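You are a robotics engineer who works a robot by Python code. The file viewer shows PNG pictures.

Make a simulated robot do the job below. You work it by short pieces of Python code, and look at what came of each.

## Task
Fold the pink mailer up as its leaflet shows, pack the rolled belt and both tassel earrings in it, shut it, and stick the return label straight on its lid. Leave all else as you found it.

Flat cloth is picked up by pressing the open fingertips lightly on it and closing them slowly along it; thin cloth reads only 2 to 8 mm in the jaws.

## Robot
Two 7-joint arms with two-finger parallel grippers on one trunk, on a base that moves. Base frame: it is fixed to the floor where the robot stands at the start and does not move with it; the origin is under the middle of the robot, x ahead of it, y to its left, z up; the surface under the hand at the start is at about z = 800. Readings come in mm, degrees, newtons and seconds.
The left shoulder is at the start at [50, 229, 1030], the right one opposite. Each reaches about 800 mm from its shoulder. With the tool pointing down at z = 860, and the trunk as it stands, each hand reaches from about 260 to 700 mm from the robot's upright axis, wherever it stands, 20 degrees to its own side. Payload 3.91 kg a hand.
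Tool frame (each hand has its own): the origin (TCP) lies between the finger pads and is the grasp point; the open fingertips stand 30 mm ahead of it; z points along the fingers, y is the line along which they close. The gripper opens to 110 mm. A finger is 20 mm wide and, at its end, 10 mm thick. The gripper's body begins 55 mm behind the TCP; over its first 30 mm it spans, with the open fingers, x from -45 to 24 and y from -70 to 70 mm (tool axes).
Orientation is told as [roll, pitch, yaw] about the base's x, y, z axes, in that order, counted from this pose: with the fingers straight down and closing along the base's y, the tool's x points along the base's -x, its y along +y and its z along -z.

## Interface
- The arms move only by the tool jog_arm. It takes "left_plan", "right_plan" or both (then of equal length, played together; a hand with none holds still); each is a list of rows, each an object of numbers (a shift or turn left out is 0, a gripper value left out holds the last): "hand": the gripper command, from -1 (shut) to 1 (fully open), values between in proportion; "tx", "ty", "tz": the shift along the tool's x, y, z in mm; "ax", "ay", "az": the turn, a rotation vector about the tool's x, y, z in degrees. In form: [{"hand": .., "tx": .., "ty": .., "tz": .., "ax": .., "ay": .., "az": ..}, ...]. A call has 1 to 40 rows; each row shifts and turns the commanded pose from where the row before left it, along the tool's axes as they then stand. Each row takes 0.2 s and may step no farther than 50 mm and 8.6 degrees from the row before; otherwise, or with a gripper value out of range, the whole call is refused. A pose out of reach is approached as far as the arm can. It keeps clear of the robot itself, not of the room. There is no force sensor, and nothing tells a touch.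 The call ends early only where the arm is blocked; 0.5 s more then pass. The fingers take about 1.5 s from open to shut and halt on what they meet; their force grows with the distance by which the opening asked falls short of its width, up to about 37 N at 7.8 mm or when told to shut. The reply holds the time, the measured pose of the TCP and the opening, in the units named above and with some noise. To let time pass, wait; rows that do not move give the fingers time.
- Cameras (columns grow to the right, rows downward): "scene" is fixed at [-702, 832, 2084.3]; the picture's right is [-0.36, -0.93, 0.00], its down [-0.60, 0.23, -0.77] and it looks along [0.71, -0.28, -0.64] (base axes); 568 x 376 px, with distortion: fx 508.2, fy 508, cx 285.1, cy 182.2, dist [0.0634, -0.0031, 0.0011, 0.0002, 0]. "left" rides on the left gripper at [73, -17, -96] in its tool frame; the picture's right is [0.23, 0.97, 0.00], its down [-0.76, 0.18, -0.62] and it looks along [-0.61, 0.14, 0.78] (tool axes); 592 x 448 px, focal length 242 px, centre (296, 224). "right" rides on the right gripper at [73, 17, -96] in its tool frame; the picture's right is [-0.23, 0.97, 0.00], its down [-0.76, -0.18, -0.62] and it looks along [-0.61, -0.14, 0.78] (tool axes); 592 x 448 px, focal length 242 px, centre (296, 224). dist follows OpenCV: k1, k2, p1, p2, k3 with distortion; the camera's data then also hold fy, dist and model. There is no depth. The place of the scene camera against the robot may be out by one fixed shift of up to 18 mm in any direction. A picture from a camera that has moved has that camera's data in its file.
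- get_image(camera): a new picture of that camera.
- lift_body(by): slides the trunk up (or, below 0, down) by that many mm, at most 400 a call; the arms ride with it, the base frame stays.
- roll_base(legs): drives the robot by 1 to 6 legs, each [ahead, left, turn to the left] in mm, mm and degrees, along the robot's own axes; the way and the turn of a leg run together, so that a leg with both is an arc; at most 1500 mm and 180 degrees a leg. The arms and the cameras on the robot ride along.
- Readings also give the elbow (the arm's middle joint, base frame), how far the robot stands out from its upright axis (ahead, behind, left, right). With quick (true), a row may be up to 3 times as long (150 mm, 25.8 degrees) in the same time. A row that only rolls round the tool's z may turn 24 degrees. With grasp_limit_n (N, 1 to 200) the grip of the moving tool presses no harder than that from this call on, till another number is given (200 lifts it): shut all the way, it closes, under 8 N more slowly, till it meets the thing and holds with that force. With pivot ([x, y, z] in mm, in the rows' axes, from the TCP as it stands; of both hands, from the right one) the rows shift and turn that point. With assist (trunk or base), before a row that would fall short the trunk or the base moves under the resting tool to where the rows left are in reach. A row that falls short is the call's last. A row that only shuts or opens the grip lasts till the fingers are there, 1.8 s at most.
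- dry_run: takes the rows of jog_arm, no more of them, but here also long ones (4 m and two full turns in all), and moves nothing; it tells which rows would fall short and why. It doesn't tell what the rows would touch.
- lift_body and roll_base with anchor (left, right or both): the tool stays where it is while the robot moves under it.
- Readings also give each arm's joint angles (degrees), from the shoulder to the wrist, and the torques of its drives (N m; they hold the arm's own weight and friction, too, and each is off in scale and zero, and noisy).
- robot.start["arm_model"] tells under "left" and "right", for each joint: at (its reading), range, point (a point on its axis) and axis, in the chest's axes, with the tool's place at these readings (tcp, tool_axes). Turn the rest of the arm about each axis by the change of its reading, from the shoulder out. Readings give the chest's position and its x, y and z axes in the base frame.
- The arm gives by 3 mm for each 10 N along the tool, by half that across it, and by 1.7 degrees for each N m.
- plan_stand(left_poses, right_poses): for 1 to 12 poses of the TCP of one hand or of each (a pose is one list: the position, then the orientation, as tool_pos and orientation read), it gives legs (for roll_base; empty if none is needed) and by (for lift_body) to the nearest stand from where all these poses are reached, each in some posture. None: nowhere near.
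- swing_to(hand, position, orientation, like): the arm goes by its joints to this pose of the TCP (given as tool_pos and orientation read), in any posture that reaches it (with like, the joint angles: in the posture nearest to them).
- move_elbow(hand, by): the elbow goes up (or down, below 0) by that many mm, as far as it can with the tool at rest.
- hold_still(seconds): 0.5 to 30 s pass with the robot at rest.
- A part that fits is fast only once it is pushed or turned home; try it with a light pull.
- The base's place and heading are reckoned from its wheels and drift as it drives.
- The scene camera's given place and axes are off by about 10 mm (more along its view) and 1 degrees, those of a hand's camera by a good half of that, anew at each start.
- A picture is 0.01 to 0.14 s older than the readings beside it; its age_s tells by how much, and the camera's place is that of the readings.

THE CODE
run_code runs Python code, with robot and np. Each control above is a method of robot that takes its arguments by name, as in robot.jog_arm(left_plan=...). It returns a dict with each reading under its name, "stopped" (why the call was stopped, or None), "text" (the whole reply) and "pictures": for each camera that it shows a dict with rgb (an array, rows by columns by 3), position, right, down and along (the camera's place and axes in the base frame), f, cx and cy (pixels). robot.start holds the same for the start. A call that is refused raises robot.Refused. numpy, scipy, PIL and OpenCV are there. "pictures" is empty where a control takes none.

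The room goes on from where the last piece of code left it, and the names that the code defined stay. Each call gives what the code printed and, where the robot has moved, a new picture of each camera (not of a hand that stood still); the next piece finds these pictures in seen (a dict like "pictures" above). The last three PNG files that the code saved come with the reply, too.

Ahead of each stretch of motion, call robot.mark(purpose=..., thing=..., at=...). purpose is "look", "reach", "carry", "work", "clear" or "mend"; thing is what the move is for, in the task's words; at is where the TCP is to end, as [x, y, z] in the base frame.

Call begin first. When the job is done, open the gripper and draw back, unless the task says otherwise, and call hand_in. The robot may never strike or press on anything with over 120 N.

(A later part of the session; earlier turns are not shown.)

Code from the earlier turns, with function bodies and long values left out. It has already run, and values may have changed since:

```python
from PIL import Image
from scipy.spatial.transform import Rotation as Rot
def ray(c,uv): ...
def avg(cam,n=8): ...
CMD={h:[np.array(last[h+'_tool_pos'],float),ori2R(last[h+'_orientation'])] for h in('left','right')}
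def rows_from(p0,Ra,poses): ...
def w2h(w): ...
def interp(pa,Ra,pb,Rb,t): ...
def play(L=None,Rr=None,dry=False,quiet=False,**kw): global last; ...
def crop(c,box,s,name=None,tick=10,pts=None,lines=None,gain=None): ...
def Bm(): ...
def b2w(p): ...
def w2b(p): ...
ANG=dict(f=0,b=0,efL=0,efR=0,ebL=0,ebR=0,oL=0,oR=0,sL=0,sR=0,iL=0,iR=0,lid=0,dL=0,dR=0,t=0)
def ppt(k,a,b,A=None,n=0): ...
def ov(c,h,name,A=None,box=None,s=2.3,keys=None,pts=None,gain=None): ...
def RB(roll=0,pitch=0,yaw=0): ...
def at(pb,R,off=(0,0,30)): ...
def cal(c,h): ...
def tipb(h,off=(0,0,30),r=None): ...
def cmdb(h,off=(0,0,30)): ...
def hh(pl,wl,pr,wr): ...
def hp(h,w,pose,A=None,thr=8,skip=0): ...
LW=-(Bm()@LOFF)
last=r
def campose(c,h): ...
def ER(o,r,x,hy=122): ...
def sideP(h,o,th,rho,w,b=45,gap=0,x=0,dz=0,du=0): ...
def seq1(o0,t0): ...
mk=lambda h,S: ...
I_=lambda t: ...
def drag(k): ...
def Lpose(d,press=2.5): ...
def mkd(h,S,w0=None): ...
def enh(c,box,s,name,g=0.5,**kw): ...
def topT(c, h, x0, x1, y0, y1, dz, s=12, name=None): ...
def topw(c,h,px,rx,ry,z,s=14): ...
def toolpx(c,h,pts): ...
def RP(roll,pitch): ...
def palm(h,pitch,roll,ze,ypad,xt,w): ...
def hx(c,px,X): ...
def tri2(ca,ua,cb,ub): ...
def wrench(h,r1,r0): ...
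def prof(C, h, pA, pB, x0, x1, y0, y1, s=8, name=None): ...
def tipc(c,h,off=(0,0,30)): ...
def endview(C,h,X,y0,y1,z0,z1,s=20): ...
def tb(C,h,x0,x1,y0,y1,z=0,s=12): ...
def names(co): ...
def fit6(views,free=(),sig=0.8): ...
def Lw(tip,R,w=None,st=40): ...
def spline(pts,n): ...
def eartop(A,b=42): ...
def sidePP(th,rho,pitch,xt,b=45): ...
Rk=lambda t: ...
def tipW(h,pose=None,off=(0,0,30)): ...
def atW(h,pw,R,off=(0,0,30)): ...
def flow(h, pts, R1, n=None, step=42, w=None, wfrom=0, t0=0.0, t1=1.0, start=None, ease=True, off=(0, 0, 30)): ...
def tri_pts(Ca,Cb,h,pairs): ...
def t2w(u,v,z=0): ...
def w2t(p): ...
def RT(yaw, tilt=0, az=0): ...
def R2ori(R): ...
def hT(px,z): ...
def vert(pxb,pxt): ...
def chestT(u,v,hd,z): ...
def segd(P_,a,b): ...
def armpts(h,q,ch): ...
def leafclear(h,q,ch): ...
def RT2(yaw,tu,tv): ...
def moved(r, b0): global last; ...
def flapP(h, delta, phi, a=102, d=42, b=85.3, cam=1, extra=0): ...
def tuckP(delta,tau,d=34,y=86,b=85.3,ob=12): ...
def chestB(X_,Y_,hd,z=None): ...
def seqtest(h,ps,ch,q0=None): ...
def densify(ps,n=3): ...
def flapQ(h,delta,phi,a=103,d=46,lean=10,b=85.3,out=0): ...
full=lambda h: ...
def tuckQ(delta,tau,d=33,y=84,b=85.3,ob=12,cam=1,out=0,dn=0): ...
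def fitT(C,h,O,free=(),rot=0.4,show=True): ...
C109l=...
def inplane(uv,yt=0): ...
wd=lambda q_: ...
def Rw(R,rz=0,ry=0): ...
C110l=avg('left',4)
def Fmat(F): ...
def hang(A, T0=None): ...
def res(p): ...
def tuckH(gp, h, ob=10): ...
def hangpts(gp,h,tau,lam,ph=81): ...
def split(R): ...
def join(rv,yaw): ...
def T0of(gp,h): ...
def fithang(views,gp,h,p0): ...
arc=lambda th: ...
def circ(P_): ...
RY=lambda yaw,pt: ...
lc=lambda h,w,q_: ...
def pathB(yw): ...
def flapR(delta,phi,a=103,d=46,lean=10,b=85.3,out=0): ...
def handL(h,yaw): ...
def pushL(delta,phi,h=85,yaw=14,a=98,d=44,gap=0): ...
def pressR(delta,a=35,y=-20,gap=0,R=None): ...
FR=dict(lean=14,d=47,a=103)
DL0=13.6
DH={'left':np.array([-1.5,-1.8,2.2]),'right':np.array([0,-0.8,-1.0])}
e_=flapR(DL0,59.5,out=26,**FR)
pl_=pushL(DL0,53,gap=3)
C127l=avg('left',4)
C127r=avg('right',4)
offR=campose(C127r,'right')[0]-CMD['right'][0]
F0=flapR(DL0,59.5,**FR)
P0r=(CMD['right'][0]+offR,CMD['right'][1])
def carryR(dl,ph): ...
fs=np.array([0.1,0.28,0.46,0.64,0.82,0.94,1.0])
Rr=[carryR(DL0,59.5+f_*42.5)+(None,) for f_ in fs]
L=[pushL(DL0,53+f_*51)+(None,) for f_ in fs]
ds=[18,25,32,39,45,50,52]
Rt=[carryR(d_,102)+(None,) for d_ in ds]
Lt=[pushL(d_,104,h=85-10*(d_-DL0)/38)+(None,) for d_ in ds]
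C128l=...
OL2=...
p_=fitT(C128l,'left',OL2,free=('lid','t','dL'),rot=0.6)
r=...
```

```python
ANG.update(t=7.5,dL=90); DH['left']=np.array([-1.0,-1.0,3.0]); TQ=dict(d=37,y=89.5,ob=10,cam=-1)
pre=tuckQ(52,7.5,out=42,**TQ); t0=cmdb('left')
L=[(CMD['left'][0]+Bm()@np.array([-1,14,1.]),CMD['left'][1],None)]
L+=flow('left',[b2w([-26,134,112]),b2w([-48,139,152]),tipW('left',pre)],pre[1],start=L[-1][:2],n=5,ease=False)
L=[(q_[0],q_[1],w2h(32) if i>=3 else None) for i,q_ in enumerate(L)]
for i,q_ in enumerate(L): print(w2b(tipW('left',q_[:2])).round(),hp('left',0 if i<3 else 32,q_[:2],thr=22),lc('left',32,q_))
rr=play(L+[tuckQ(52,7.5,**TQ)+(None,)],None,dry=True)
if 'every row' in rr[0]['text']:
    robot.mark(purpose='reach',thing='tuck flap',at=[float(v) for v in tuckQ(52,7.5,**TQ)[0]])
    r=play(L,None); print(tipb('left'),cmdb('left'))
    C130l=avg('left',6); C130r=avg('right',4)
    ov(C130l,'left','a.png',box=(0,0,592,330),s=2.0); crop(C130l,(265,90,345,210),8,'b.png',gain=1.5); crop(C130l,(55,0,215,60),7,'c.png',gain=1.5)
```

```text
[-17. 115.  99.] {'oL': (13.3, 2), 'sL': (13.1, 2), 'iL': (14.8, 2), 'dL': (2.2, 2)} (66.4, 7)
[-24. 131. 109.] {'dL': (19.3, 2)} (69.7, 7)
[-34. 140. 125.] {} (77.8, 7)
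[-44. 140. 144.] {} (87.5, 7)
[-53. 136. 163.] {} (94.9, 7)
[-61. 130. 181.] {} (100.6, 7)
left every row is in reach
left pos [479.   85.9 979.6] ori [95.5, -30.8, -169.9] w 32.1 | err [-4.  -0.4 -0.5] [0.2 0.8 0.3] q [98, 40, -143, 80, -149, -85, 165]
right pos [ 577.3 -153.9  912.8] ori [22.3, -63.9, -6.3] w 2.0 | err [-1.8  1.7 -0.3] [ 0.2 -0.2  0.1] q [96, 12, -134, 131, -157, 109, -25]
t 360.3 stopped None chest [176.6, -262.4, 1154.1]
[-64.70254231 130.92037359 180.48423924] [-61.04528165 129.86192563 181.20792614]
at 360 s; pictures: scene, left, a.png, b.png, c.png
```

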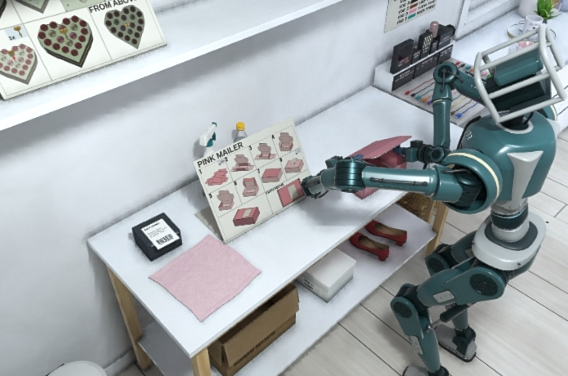

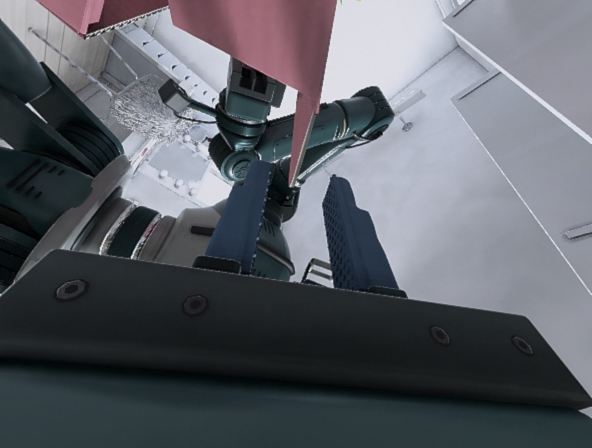

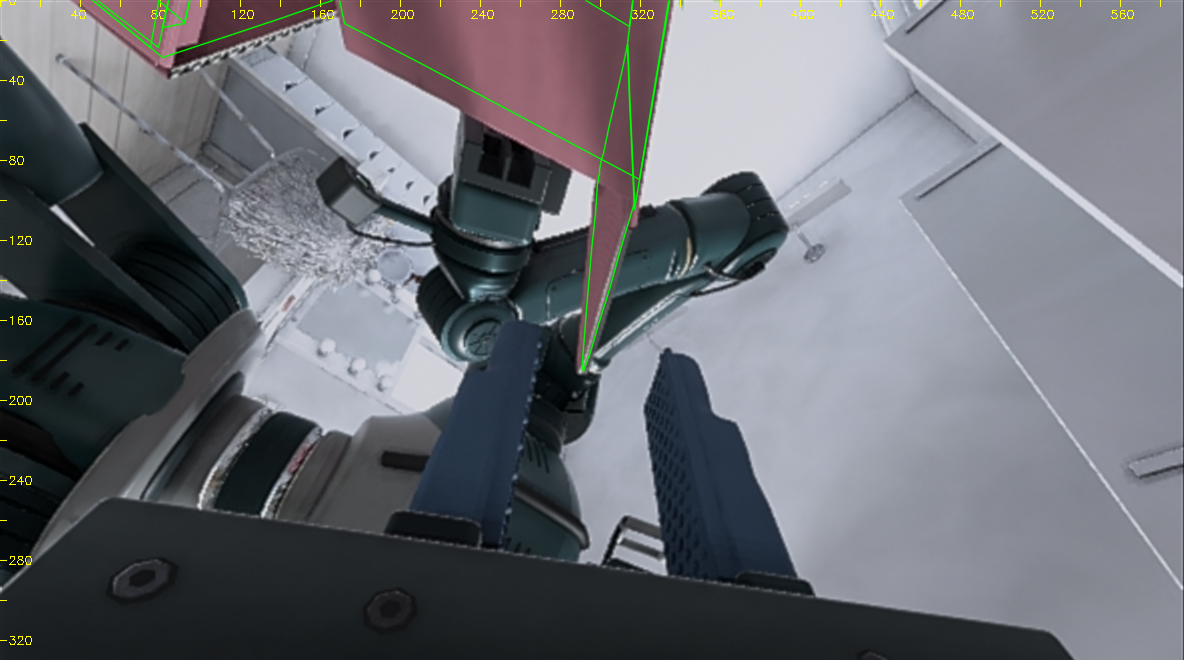

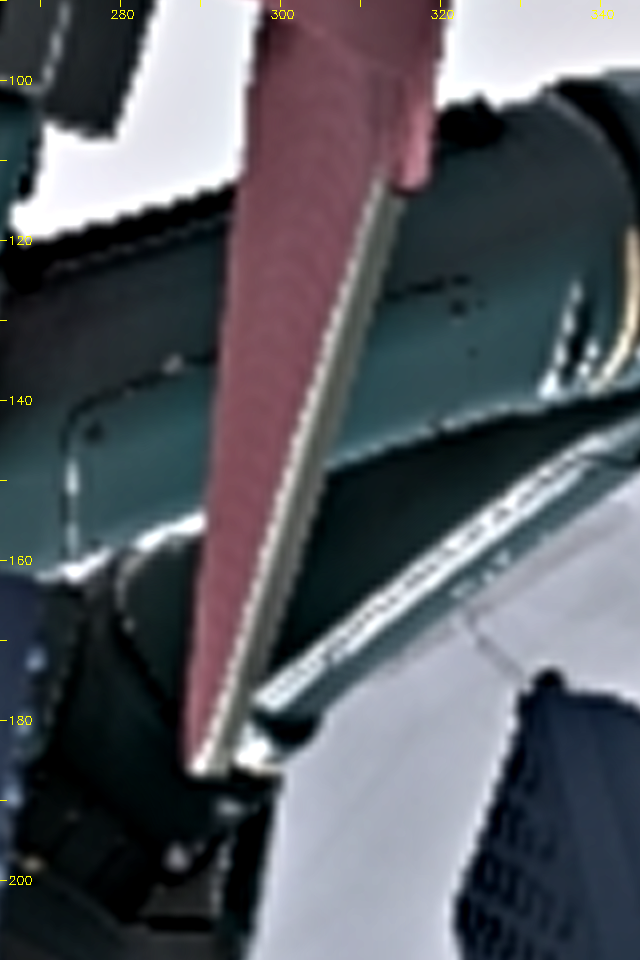

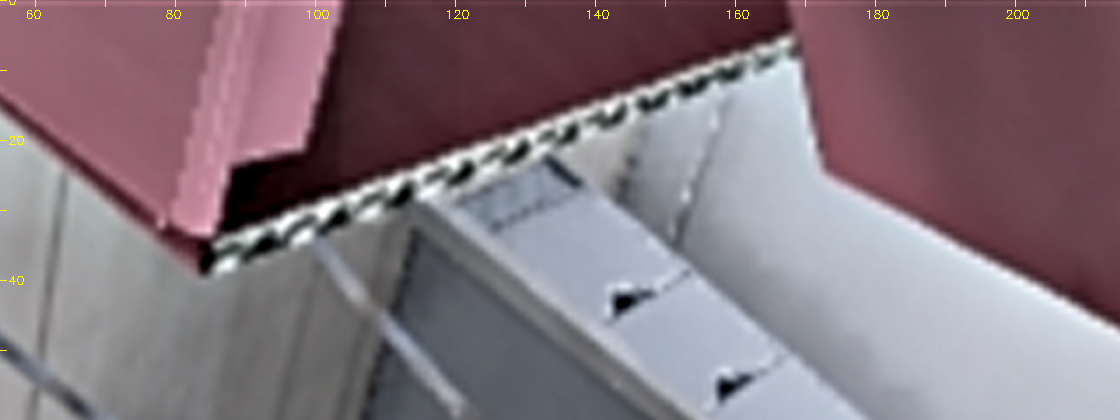

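```python
OL={('dL',119,63.5,-2):(172.8,24.3),('dL',140.5,0,-2):(316,100),('lid',109,147.5,-1):(316.3,113.6),('t',105,0,-1):(314,112.5),('t',99,62,-1):(291,186.5),
    ('f',115.7,72,-1):(85,37.3),('oL',-76.7,72.2,-2):(80,33),('line',('f',115.7,72,-1),('f',-115.7,72,-1)):[(130,20.3),(166,7)],('line',('t',88,66,0),('t',-88,66,0)):[(297,92),(291,152)]}
p_=fitT(C130l,'left',OL,free=('t','dL','lid')); p1=fitT(C130l,'left',OL,free=('t','dL'),show=False)
# where the crease is, in this hand's own frame
cb=w2b(cal(C130l,'left')['position']); Q_=Rot.from_rotvec(np.radians(p_[3:6])).as_matrix(); A_=dict(t=p_[6],lid=p_[8])
X_=cb+Q_@(ppt('t',105,0,A_,n=-1)+p_[:3]-cb); print('crease shift',(X_-ppt('t',105,0,n=-1)).round(1),'tuck dir',52+p_[6]+p_[8]-56.7-p_[4])
errL=Bm().T@(campose(C130l,'left')[0]-CMD['left'][0]); print('tracking',errL.round(1))
```

```text
shift [-4.3 -2.   3. ] +- [0.9 0.8 0.9] rot [ 0.1  -1.28  0.07] {'t': '6.8+-0.9', 'dL': '89.4+-0.9', 'lid': '56.5+-0.2'}
[ 0.1  0.1  0.   0.4 -1.2 -0.9  1.5 -3.4 -1.1  3.  -0.8  1.   0.7 -0.3 -0.1  0.2 -0.2 -0.6 -0.2 -0.1  0.1  0.3 -3.2  0.2 -0.1 -0.1 -0. ]
shift [-3.8 -1.5  3.6] +- [0.8 0.7 0.9] rot [ 0.18 -1.34  0.03] {'t': '6.4+-0.8', 'dL': '89.4+-1.1'}
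crease shift [-4.7 -2.1  2.3] tuck dir 59.87974709489332
tracking [-5.2 -0.1 -1. ]
at 360 s; pictures: none, as the robot has not moved
```

```python
DH['left']=np.array([2.4,-2.0,2.2]); TQ=dict(d=37,y=91.5,ob=10,cam=-1)
L=[tuckQ(52,7.5,out=o_,**TQ)+(w2h(w_),) for o_,w_ in((27,28),(12,22),(3,17),(0,13))]; L.append(L[-1][:2]+(-1,))
r=play(L,None,grasp_limit_n=30); print(tipb('left'),cmdb('left'))
C131l=avg('left',6); C131r=avg('right',4)
a_=crop(C131l,(275,95,350,200),8,gain=2.5); b_=crop(C110l,(275,95,350,200),8,gain=2.5); Image.fromarray(np.hstack([a_,b_])).save('a.png')
```

```text
left pos [492.6  46.6 981.8] ori [95.9, -30.8, -170.3] w 2.0 | err [-2.3 -1.  -1.3] [-0.2  0.8  0.1] q [98, 37, -142, 84, -147, -79, 163]
right pos [ 577.3 -153.9  912.9] ori [22.3, -63.9, -6.3] w 2.0 | err [-1.8  1.7 -0.2] [ 0.2 -0.2  0.1] q [96, 12, -134, 131, -157, 109, -25]
t 361.9 stopped None chest [176.6, -262.4, 1154.2]
[-66.32675812  89.39160789 182.86324952] [-63.92933566  89.5        184.10951684]
at 362 s; pictures: scene, left, a.png
```

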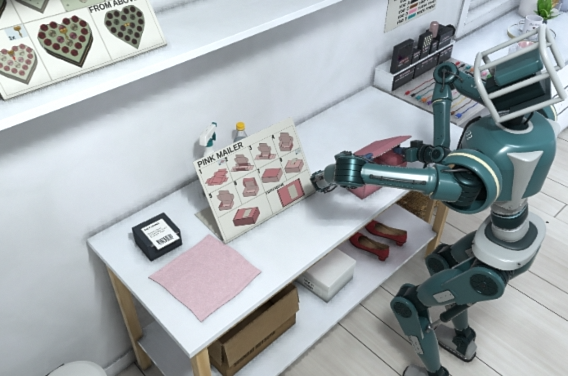

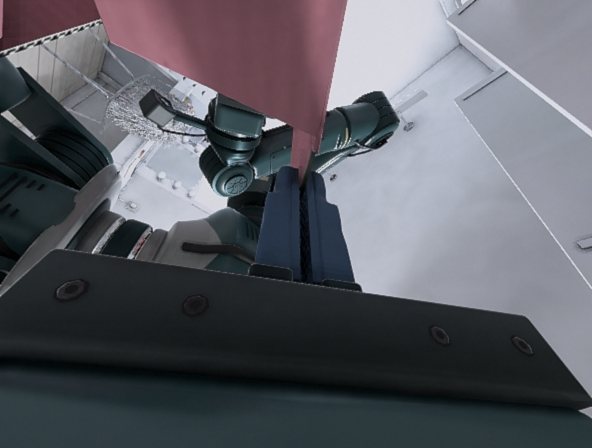

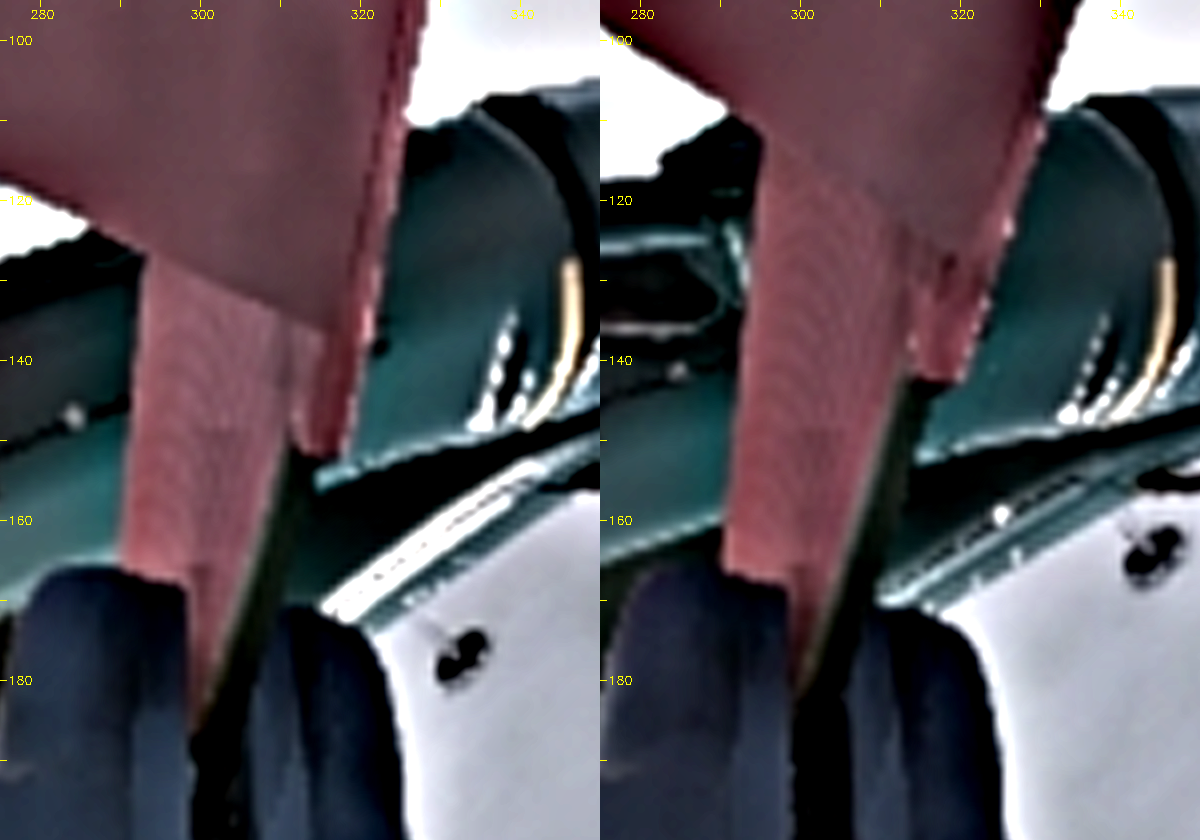

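```python
def inpl(C,uv,yt=0):
    cl=cal(C,'left'); pl,Rl=campose(C,'left'); d_=ray(cl,uv); o_=cl['position']-LW; t_=(yt-Rl[:,1]@(o_-pl))/(Rl[:,1]@d_); return Rl.T@(o_+t_*d_-pl)
# intersect with the plane through the tuck's left edge: unknown overlap, found from where the edge meets the finger's side (x=+10)
def onx(C,uv,xt):
    cl=cal(C,'left'); pl,Rl=campose(C,'left'); d_=Rl.T@ray(cl,uv); o_=Rl.T@(cl['position']-LW-pl); return o_+d_*(xt-o_[0])/d_[0]
for C_,e1,c1 in((C131l,(300,186.5),(312.7,151.5)),(C110l,(300,182.5),(314.3,142)),(C109l,(300,191.5),(316,151.5))):
    pe=onx(C_,e1,10); cl=cal(C_,'left'); pl,Rl=campose(C_,'left'); d_=Rl.T@ray(cl,c1); o_=Rl.T@(cl['position']-LW-pl)
    nrm=np.array([np.sin(np.radians(10)),0,np.cos(np.radians(10))]); pc=o_+d_*(nrm@(pe-o_))/(nrm@d_); vv=np.array([np.cos(np.radians(10)),0,-np.sin(np.radians(10))]); tip=np.array([0,0,30.])
    print(pe.round(1),pc.round(1),'d',((pc-tip)@vv).round(1),'overlap',((tip-pe)@nrm).round(1))
R_=CMD['right'][1]; print(split(R_),wd(CMD['right']))
for y_,R1_ in((-20,RB(0,0,-10)),(-25,RY(-10,-8))):
    q_=pressR(52,y=y_,R=R1_); print(w2b(tipW('right',q_)).round(),hp('right',0,q_,thr=40),hh(CMD['left'],2,q_,0),wd(q_))
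```

```text
[10.  -1.4 11. ] [28.9 -0.6  7.7] d 32.3 overlap 17.0
[10.  -1.3 14.8] [31.6 -0.5 11. ] d 34.5 overlap 13.3
[10.  -1.4  6.6] [31.  -0.1  2.9] d 35.2 overlap 21.3
(array([ -3.626866  , -65.63833225,  -0.        ]), np.float64(-13.51546923432128)) 287.0
[ 64. -22.  93.] {'b': (23.1, 0), 'lid': (-0.3, 2)} (66.7, 7) 511.0
[ 64. -27.  95.] {'b': (25.7, 0), 'lid': (-0.4, 2), 't': (21.6, 7)} (62.3, 7) 485.0
at 362 s; pictures: none, as the robot has not moved
```

```python
TQ=dict(d=33.5,y=87.5,ob=10,cam=-1); DH['left']=np.zeros(3); DH['left']=Bm().T@(CMD['left'][0]-tuckQ(52,7.5,**TQ)[0]); print(DH['left'].round(1))
s0=CMD['right']; s1=flapR(52,96,out=13,**FR); s2=flapR(52,92,out=28,**{**FR,'d':48})
RPz=RY(10,-4); hov=pressR(52,y=18,gap=7,R=RPz); print(w2b(tipW('right',hov)).round(),wd(hov),hh(CMD['left'],2,hov,0))
Ra=Rw(s2[1],-4,0); Rb=Rw(s2[1],-7,2)
Rr=[(s0[0],s0[1],w2h(14)),s1+(w2h(20),),s2+(None,),(at([-55,-130,111],Ra),Ra,None),(at([-44,-160,112],Rb),Rb,w2h(8))]
Rr+=flow('right',[b2w([-10,-186,122]),b2w([36,-160,152]),b2w([62,-70,150]),b2w([68,5,120]),tipW('right',hov)],RPz,start=Rr[-1][:2],n=11,t0=0.0,t1=0.75)
Rr=[(q_[0],q_[1],w2h(0) if i>=7 else q_[2]) for i,q_ in enumerate(Rr)]
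for i,q_ in enumerate(Rr): print(w2b(tipW('right',q_[:2])).round(),wd(q_),hp('right',20 if i<5 else 8,q_[:2],A={'dR':90},thr=22),hh(CMD['left'],2,q_,8)[0])
print(max(np.linalg.norm([x_['ax'],x_['ay'],x_['az']]) for x_ in rows_from(*CMD['right'],Rr)))
rr=play(None,Rr,dry=True)
```

```text
[-0.6  2.   4. ]
[ 68.  19. 100.] 521.0 (56.8, 7)
[ -27. -100.   97.] 287.0 {'t': (7.1, 4), 'efR': (16.2, 2), 'oR': (12.3, 2), 'sR': (11.5, 2), 'iR': (12.7, 2), 'dR': (-2.7, 2)} 136.8
[ -41. -106.  102.] 270.0 {'t': (15.1, 4), 'oR': (18.9, 2), 'sR': (18.2, 2), 'iR': (19.4, 2), 'dR': (4.3, 2)} 145.1
[ -55. -109.  107.] 256.0 {'dR': (11.4, 2)} 150.2
[ -55. -130.  111.] 249.0 {'t': (19.9, 4), 'dR': (6.4, 0)} 166.3
[ -44. -160.  112.] 241.0 {'t': (5.7, 4)} 189.8
[ -33. -171.  114.] 233.0 {'t': (7.1, 4)} 199.7
[  -8. -186.  123.] 242.0 {'t': (21.3, 4)} 214.0
[  17. -179.  139.] 273.0 {'t': (17.7, 4)} 208.3
[  36. -159.  152.] 314.0 {} 192.6
[  50. -132.  158.] 357.0 {'t': (19.4, 7)} 173.0
[  58. -102.  156.] 399.0 {} 151.5
[ 62. -72. 150.] 440.0 {} 131.2
[ 65. -41. 144.] 481.0 {} 114.8
[ 67. -12. 133.] 503.0 {} 97.3
[ 68.  11. 113.] 516.0 {'lid': (15.6, 0)} 69.5
[ 68.  19. 100.] 521.0 {'lid': (5.5, 0)} 56.8
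7.601249007409889
right every row is in reach
at 362 s; pictures: scene
```

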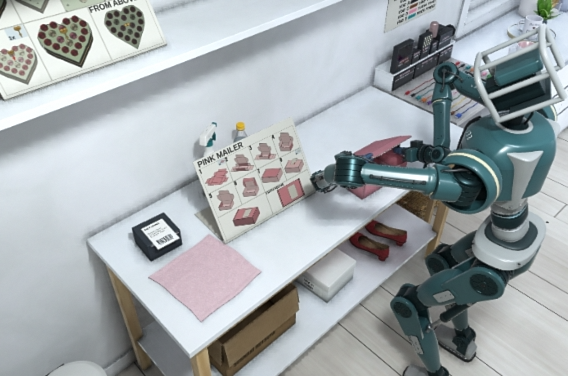

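```python
sg=-1 if (Bm().T@Rw(s2[1],0,5)[:,2])[2]<(Bm().T@s2[1][:,2])[2] else 1
Ra=Rw(s2[1],-3,2.5*sg); Rb=Rw(s2[1],-5,6*sg)
Rr=[(s0[0],s0[1],w2h(14)),s1+(w2h(20),),s2+(None,),(at([-59,-130,110],Ra),Ra,None),(at([-50,-164,110],Rb),Rb,w2h(8))]
Rr+=flow('right',[b2w([-10,-196,118]),b2w([38,-170,152]),b2w([64,-75,154]),b2w([68,5,120]),tipW('right',hov)],RPz,start=Rr[-1][:2],n=12,t0=0.06,t1=0.8)
Rr=[(q_[0],q_[1],w2h(0) if i>=7 else q_[2]) for i,q_ in enumerate(Rr)]; cl_=[]
for i,q_ in enumerate(Rr):
    d_=hp('right',20 if i<5 else 8,q_[:2],A={'dR':90},thr=22); print(w2b(tipW('right',q_[:2])).round(),wd(q_),d_)
    if 2<=i<len(Rr)-1: cl_+=[v[0] for v in d_.values()]
print(max(np.linalg.norm([x_['ax'],x_['ay'],x_['az']]) for x_ in rows_from(*CMD['right'],Rr)))
rr=play(None,Rr,dry=True)
if min(cl_)>9 and 'every row' in rr[0]['text']:
    robot.mark(purpose='reach',thing='lid',at=[float(v) for v in hov[0]])
    r=play(None,Rr); print(tipb('right'),cmdb('right')); ANG['dR']=90
    C132l=avg('left',4); C132r=avg('right',6)
    ov(C132r,'right','a.png',box=(0,0,592,330),s=2.0); ov(C132l,'left','b.png',box=(0,0,592,330),s=2.0)
```

```text
[ -27. -100.   97.] 287.0 {'t': (7.1, 4), 'efR': (16.2, 2), 'oR': (12.3, 2), 'sR': (11.5, 2), 'iR': (12.7, 2), 'dR': (-2.7, 2)}
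[ -41. -106.  102.] 270.0 {'t': (15.1, 4), 'oR': (18.9, 2), 'sR': (18.2, 2), 'iR': (19.4, 2), 'dR': (4.3, 2)}
[ -55. -109.  107.] 256.0 {'dR': (11.4, 2)}
[ -59. -130.  110.] 249.0 {'dR': (10.5, 0)}
[ -50. -164.  110.] 245.0 {}
[ -40. -175.  111.] 240.0 {}
[ -16. -194.  115.] 233.0 {}
[   9. -194.  130.] 245.0 {}
[  30. -179.  146.] 273.0 {}
[  46. -156.  157.] 311.0 {}
[  57. -128.  161.] 352.0 {'t': (12.1, 7)}
[ 62. -98. 158.] 392.0 {}
[ 65. -68. 153.] 433.0 {}
[ 66. -39. 146.] 474.0 {}
[ 67. -11. 133.] 504.0 {}
[ 68.  11. 113.] 516.0 {'lid': (15.3, 0)}
[ 68.  19. 100.] 521.0 {'lid': (5.5, 0)}
7.869672214427047
right right hand would fall short: row 5 (row 5: joint 3, 6 at its end (1 is at the shoulder); short by 12.0 mm and 2.0 degrees; another posture of the arm reaches the last pose; with assist the robot looks for a place from which the rows are in reach)
at 362 s; pictures: scene
```

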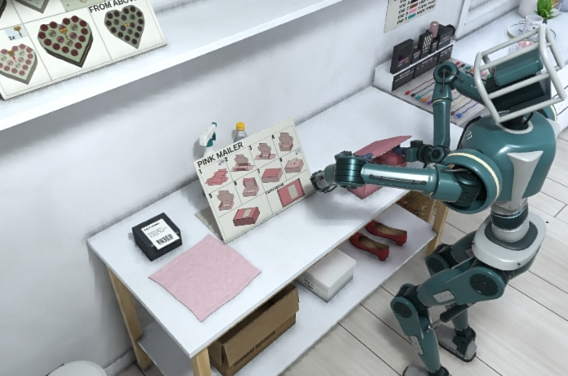

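```python
best=None
for ya,pa,yb,pb in((-2,1,-3,2.5),(-1,1,-1,2.5),(-2,0.5,-3,1),(0,0,0,1)):
    Ra=Rw(s2[1],ya,pa*sg); Rb=Rw(s2[1],yb,pb*sg)
    Rr=[(s0[0],s0[1],w2h(14)),s1+(w2h(20),),s2+(None,),(at([-59,-130,109],Ra),Ra,None),(at([-47,-164,108],Rb),Rb,w2h(8))]
    Rr+=flow('right',[b2w([-6,-194,116]),b2w([42,-168,156]),b2w([68,-75,160]),b2w([69,5,122]),tipW('right',hov)],RPz,start=Rr[-1][:2],n=12,t0=0.06,t1=0.75)
    Rr=[(q_[0],q_[1],w2h(0) if i>=7 else q_[2]) for i,q_ in enumerate(Rr)]
    cl_=[min([v[0] for v in hp('right',20 if i<5 else 8,q_[:2],A={'dR':90},thr=40).values()]+[40]) for i,q_ in enumerate(Rr)]
    print(cl_,[int(wd(q_)) for q_ in Rr[:9]]); rr=play(None,Rr,dry=True)
    if 'every row' in rr[0]['text'] and min(cl_[2:-1])>9: best=Rr; break
if best:
    robot.mark(purpose='reach',thing='lid',at=[float(v) for v in hov[0]])
    r=play(None,best); print(tipb('right'),cmdb('right')); ANG['dR']=90
    C132l=avg('left',4); C132r=avg('right',6)
    ov(C132r,'right','a.png',box=(0,0,592,330),s=2.0); ov(C132l,'left','b.png',box=(0,0,592,330),s=2.0)
```

```text
[-2.7, 4.3, 11.4, 10.3, 22.7, 19.4, 31.0, 31.7, 29.0, 28.9, 29.3, 40, 40, 40, 34.3, 16.1, 5.5] [287, 270, 256, 245, 238, 235, 234, 251, 283]
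right every row is in reach
left pos [492.6  46.3 982. ] ori [95.9, -30.8, -170.3] w 1.9 | err [-2.3 -1.3 -1.1] [-0.2  0.8  0.1] q [98, 37, -142, 85, -147, -79, 163]
right pos [646.1  -1.1 933.5] ori [0.0, -3.8, 31.6] w 0.1 | err [-3.   2.1  0.6] [-0.1  0.2  0.4] q [100, 7, -113, 70, -76, 71, -122]
t 366.0 stopped None chest [176.7, -263.3, 1154.9]
[ 66.27032899  21.8172853  100.18036546] [68.41942636 18.76508316 99.62218067]
at 366 s; pictures: scene, right, a.png, b.png
```

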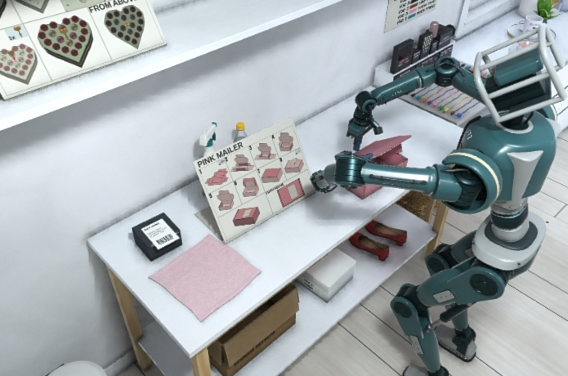

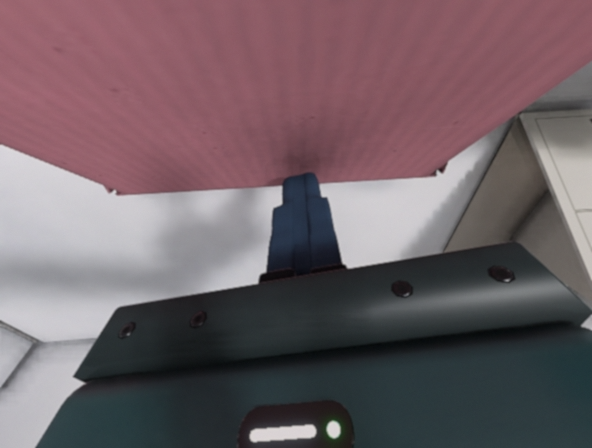

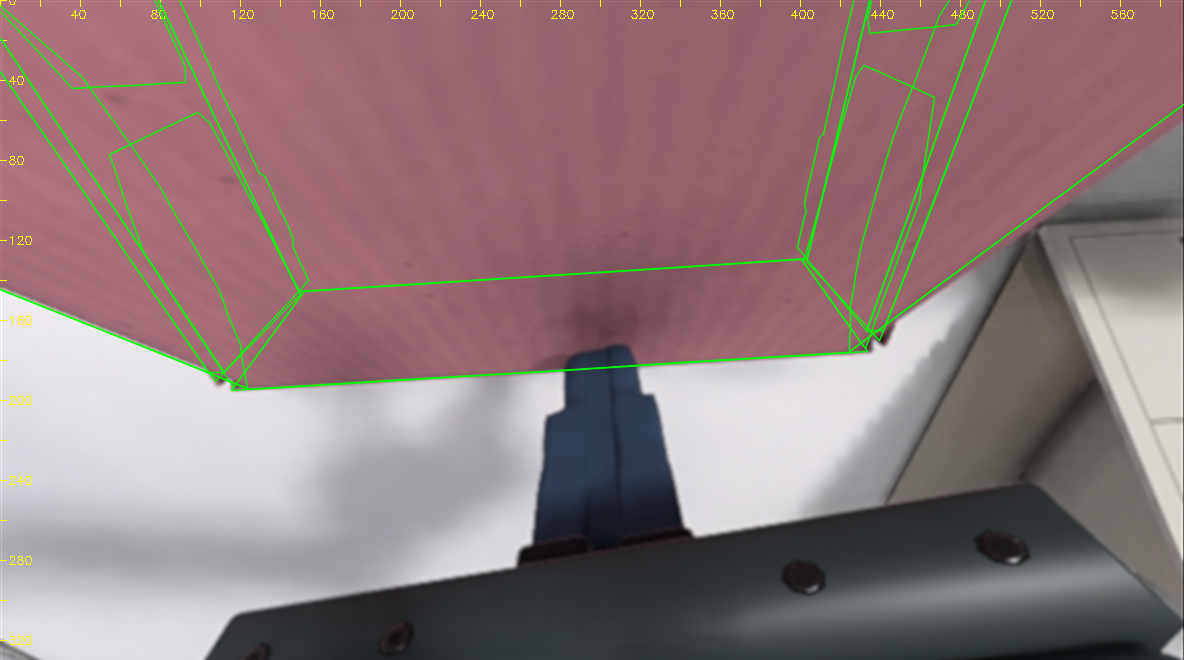

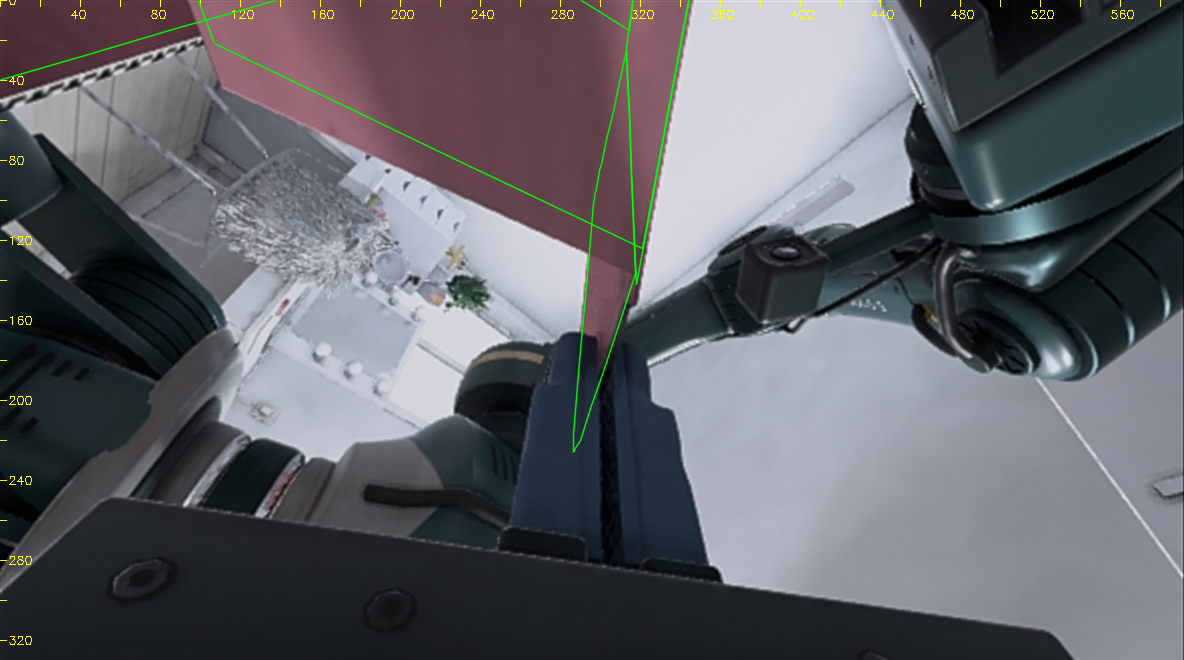

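```python
c0=CMD['right'][0].copy(); dz=np.array([0,0,1.])
Rr=[(c0-6*dz,RPz,None),(c0-9.5*dz,RPz,None)]
taus=[10,17,24,31,38,45,49]
L=[tuple(CMD['left'])+(None,)]*2+[tuckQ(52,t_,**TQ)+(None,) for t_ in taus]
robot.mark(purpose='work',thing='tuck flap',at=[float(v) for v in tuckQ(54,101,**TQ)[0]])
r0_=last; r=play(L,Rr); print(tipb('left'),cmdb('left'),tipb('right'),cmdb('right'),wrench('right',r,r0_)); ANG['t']=49
C133l=avg('left',4); C133r=avg('right',4)
ov(C133r,'right','a.png',box=(0,0,592,330),s=2.0); ov(C133l,'left','b.png',box=(0,0,592,330),s=2.0);
```

```text
left pos [489.6  45.8 963.9] ori [88.2, 9.8, -168.7] w 1.9 | err [-1.5 -0.3  0.5] [-0.3  1.   0.3] q [95, 40, -135, 85, -158, -73, 128]
right pos [647.7  -0.3 925.1] ori [0.3, -4.0, 31.6] w 0.1 | err [-1.4  2.9  1.7] [0.3 0.2 0.4] q [99, 7, -113, 70, -76, 70, -122]
t 368.3 stopped None chest [176.7, -263.1, 1154.9]
[-70.00836957  89.72066203 161.38583721] [-68.64761679  89.5        160.83487835] [68.12567632 22.15815554 91.78789823] [68.41942636 18.76508316 90.12218067] (array([ 1.7,  2.1, -3.8]), array([-0.58,  0.52,  0.02]))
at 368 s; pictures: scene, right, left, a.png, b.png
```

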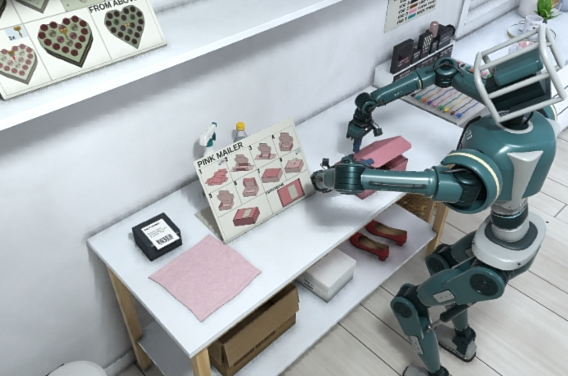

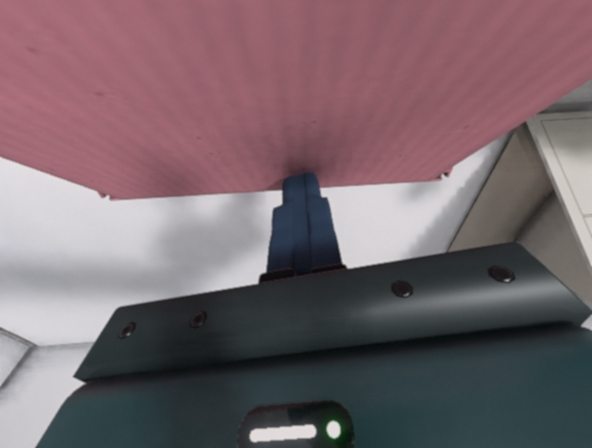

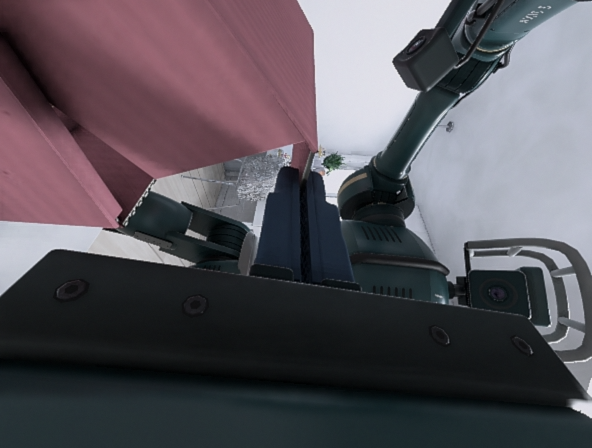

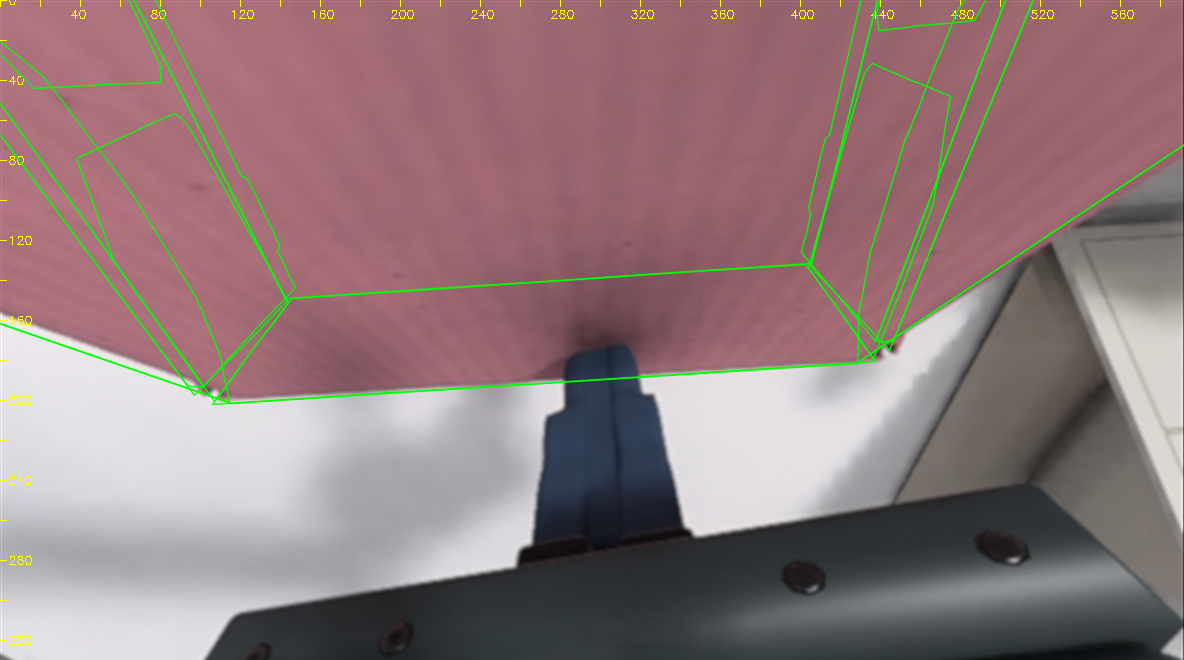

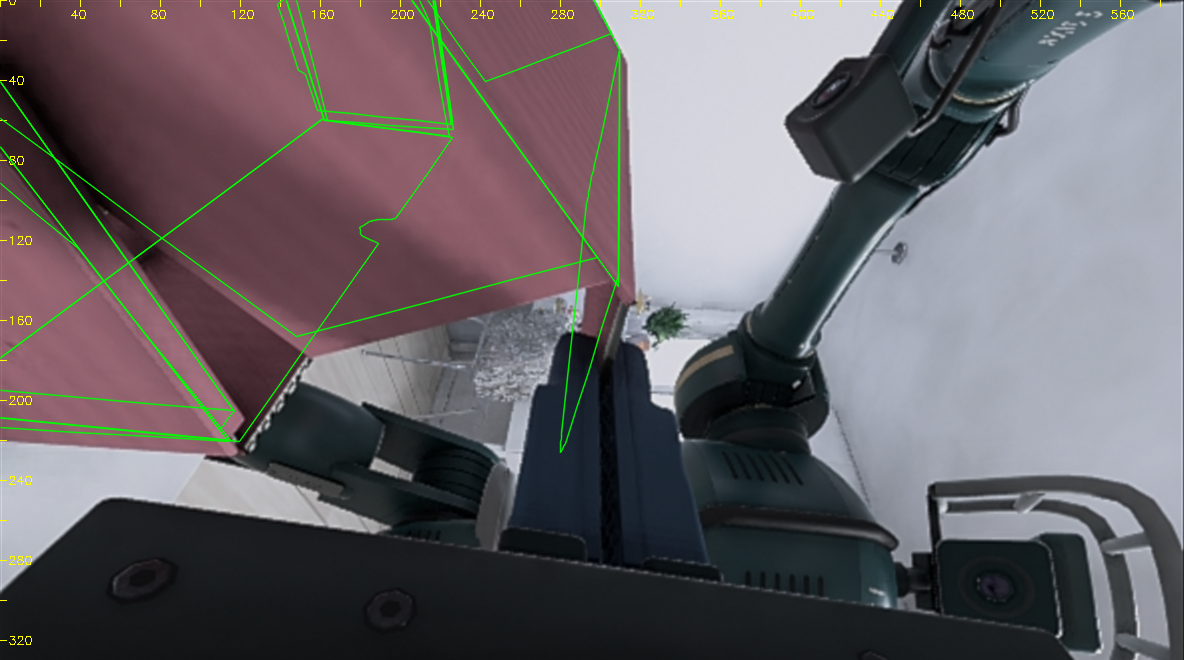

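```python
c1=CMD['right'][0].copy(); folR=lambda dl:(c1+pressR(dl,y=18,R=RPz)[0]-pressR(52,y=18,R=RPz)[0],RPz,None)
taus=[54,61,68,75,82,89,95,99,101,101]; dls=[52,52,52,52,52.5,53,54.5,57,59.5,61]
L=[tuckQ(d_,t_,**TQ)+(None,) for d_,t_ in zip(dls,taus)]; Rr=[folR(d_) for d_ in dls]
ex=[tuckQ(d_,101,**TQ)+(None,) for d_ in(66,71)]
r=robot.dry_run(left_plan=rows_from(*CMD['left'],L+ex),right_plan=rows_from(*CMD['right'],Rr+[folR(66),folR(71)])); print(r['text'])
print(ppt('t',0,66,{'lid':65.7,'t':101},n=-2.5).round(1))
if 'every row' in r['text']:
    r=play(L,Rr); print(tipb('left'),cmdb('left'),tipb('right'),cmdb('right'),wrench('right',r,r0_)); ANG.update(t=101,lid=65.7)
    C134l=avg('left',6); C134r=avg('right',4)
    ov(C134r,'right','a.png',box=(0,0,592,330),s=2.0); ov(C134l,'left','b.png',box=(0,0,592,330),s=2.0); crop(C134l,(220,60,360,280),5,'c.png',gain=1.6)
```

```text
every row is in reach
[-70.5   0.   81. ]
left pos [493.9  46.6 919.7] ori [63.9, 68.5, 173.8] w 1.9 | err [-2.3 -1.5 -2.2] [-0.6  1.1  0.4] q [90, 44, -130, 87, -165, -61, 69]
right pos [645.1  -1.7 921.1] ori [0.3, -4.1, 31.6] w 0.1 | err [-0.9  2.7  2. ] [0.3 0.1 0.4] q [99, 7, -114, 70, -77, 70, -121]
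t 370.9 stopped None chest [176.7, -263.2, 1154.9]
[-62.20859617  88.90924116 113.27726215] [-59.65024362  89.5        115.39332759] [65.24677973 21.80215521 87.7915962 ] [65.06098335 18.76508316 85.75888813] (array([-2.5, -0. , -4.4]), array([ 0.06, -0.11, -0.02]))
at 371 s; pictures: scene, right, left, a.png, b.png, c.png
```

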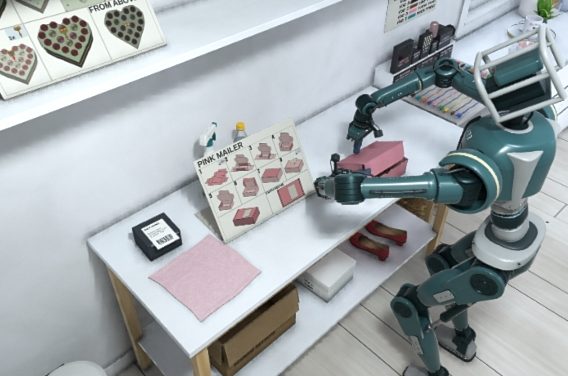

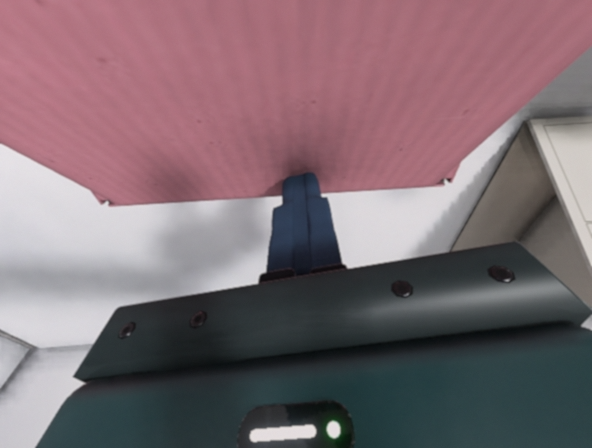

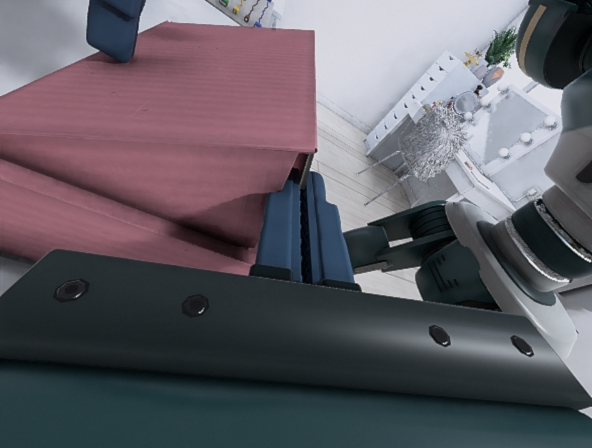

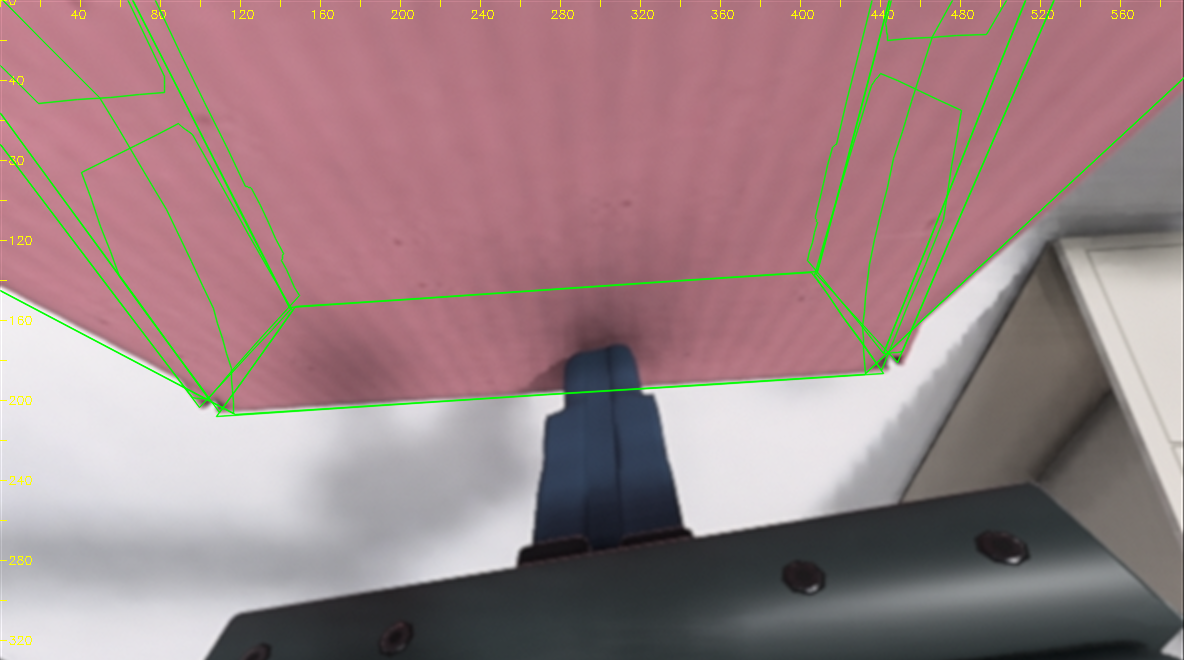

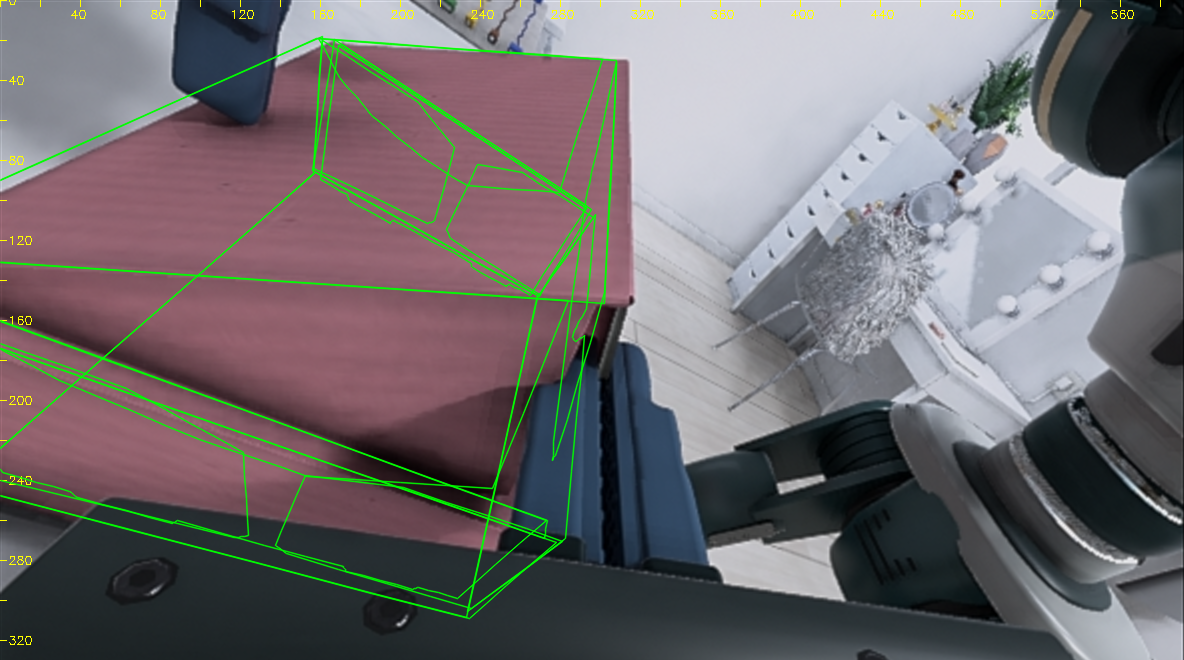

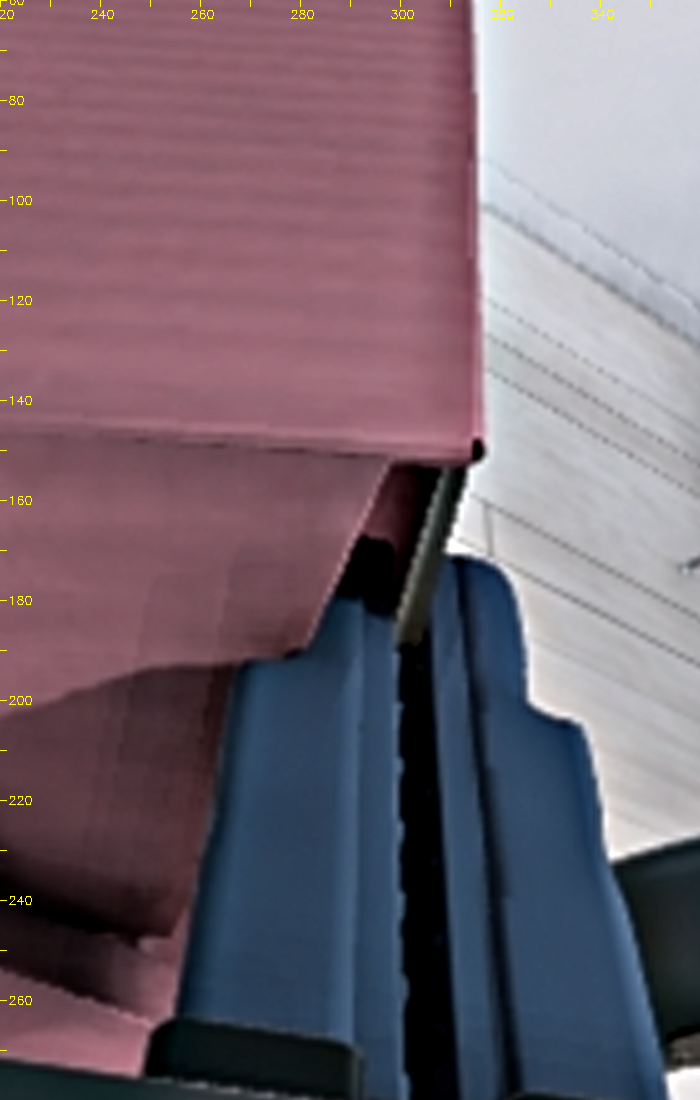

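```python
robot.mark(purpose='work',thing='lid',at=[float(v) for v in tuckQ(70.5,101,**TQ)[0]])
r1_=last; r=play([tuckQ(d_,101,**TQ)+(None,) for d_ in(64,66.5)],[folR(64),folR(66.5)],quiet=True); e1=tipb('left')-cmdb('left'); print(e1.round(1),wrench('left',r,r1_),r['stopped'])
if e1[2]<1.0:
    r=play([tuckQ(d_,101,**TQ)+(None,) for d_ in(69,70.5)],[folR(69),folR(70.5)]); print((tipb('left')-cmdb('left')).round(1),wrench('left',r,r1_)); ANG['lid']=75.2
C135l=avg('left',6); C135r=avg('right',4); S135=avg('scene',8)
ov(C135l,'left','a.png',box=(0,0,592,330),s=2.0); crop(C135l,(200,100,360,290),5.5,'b.png',gain=1.6); crop(S135,(320,120,430,210),9,'c.png',gain=1.5);
```

```text
[-3.   0.1 -1.2] (array([ 3.2, -0.8, -2.8]), array([-0.59,  0.07, -0.51])) None
left pos [488.1  45.  897. ] ori [45.4, 76.3, 156.1] w 1.9 | err [-3.  -1.1 -1.4] [-0.7  1.   0.4] q [86, 44, -129, 87, -165, -59, 57]
right pos [642.2  -2.2 917.9] ori [0.0, -4.3, 31.5] w 0.1 | err [-1.2  3.2  3.9] [ 0.2 -0.3  0.3] q [99, 7, -114, 71, -77, 69, -120]
t 372.6 stopped None chest [176.6, -263.2, 1154.9]
[-3.1  0.  -1.3] (array([ 0.3, -0. , -1.4]), array([-0.28,  0.04,  0.09]))
at 373 s; pictures: scene, right, left, a.png, b.png, c.png
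```

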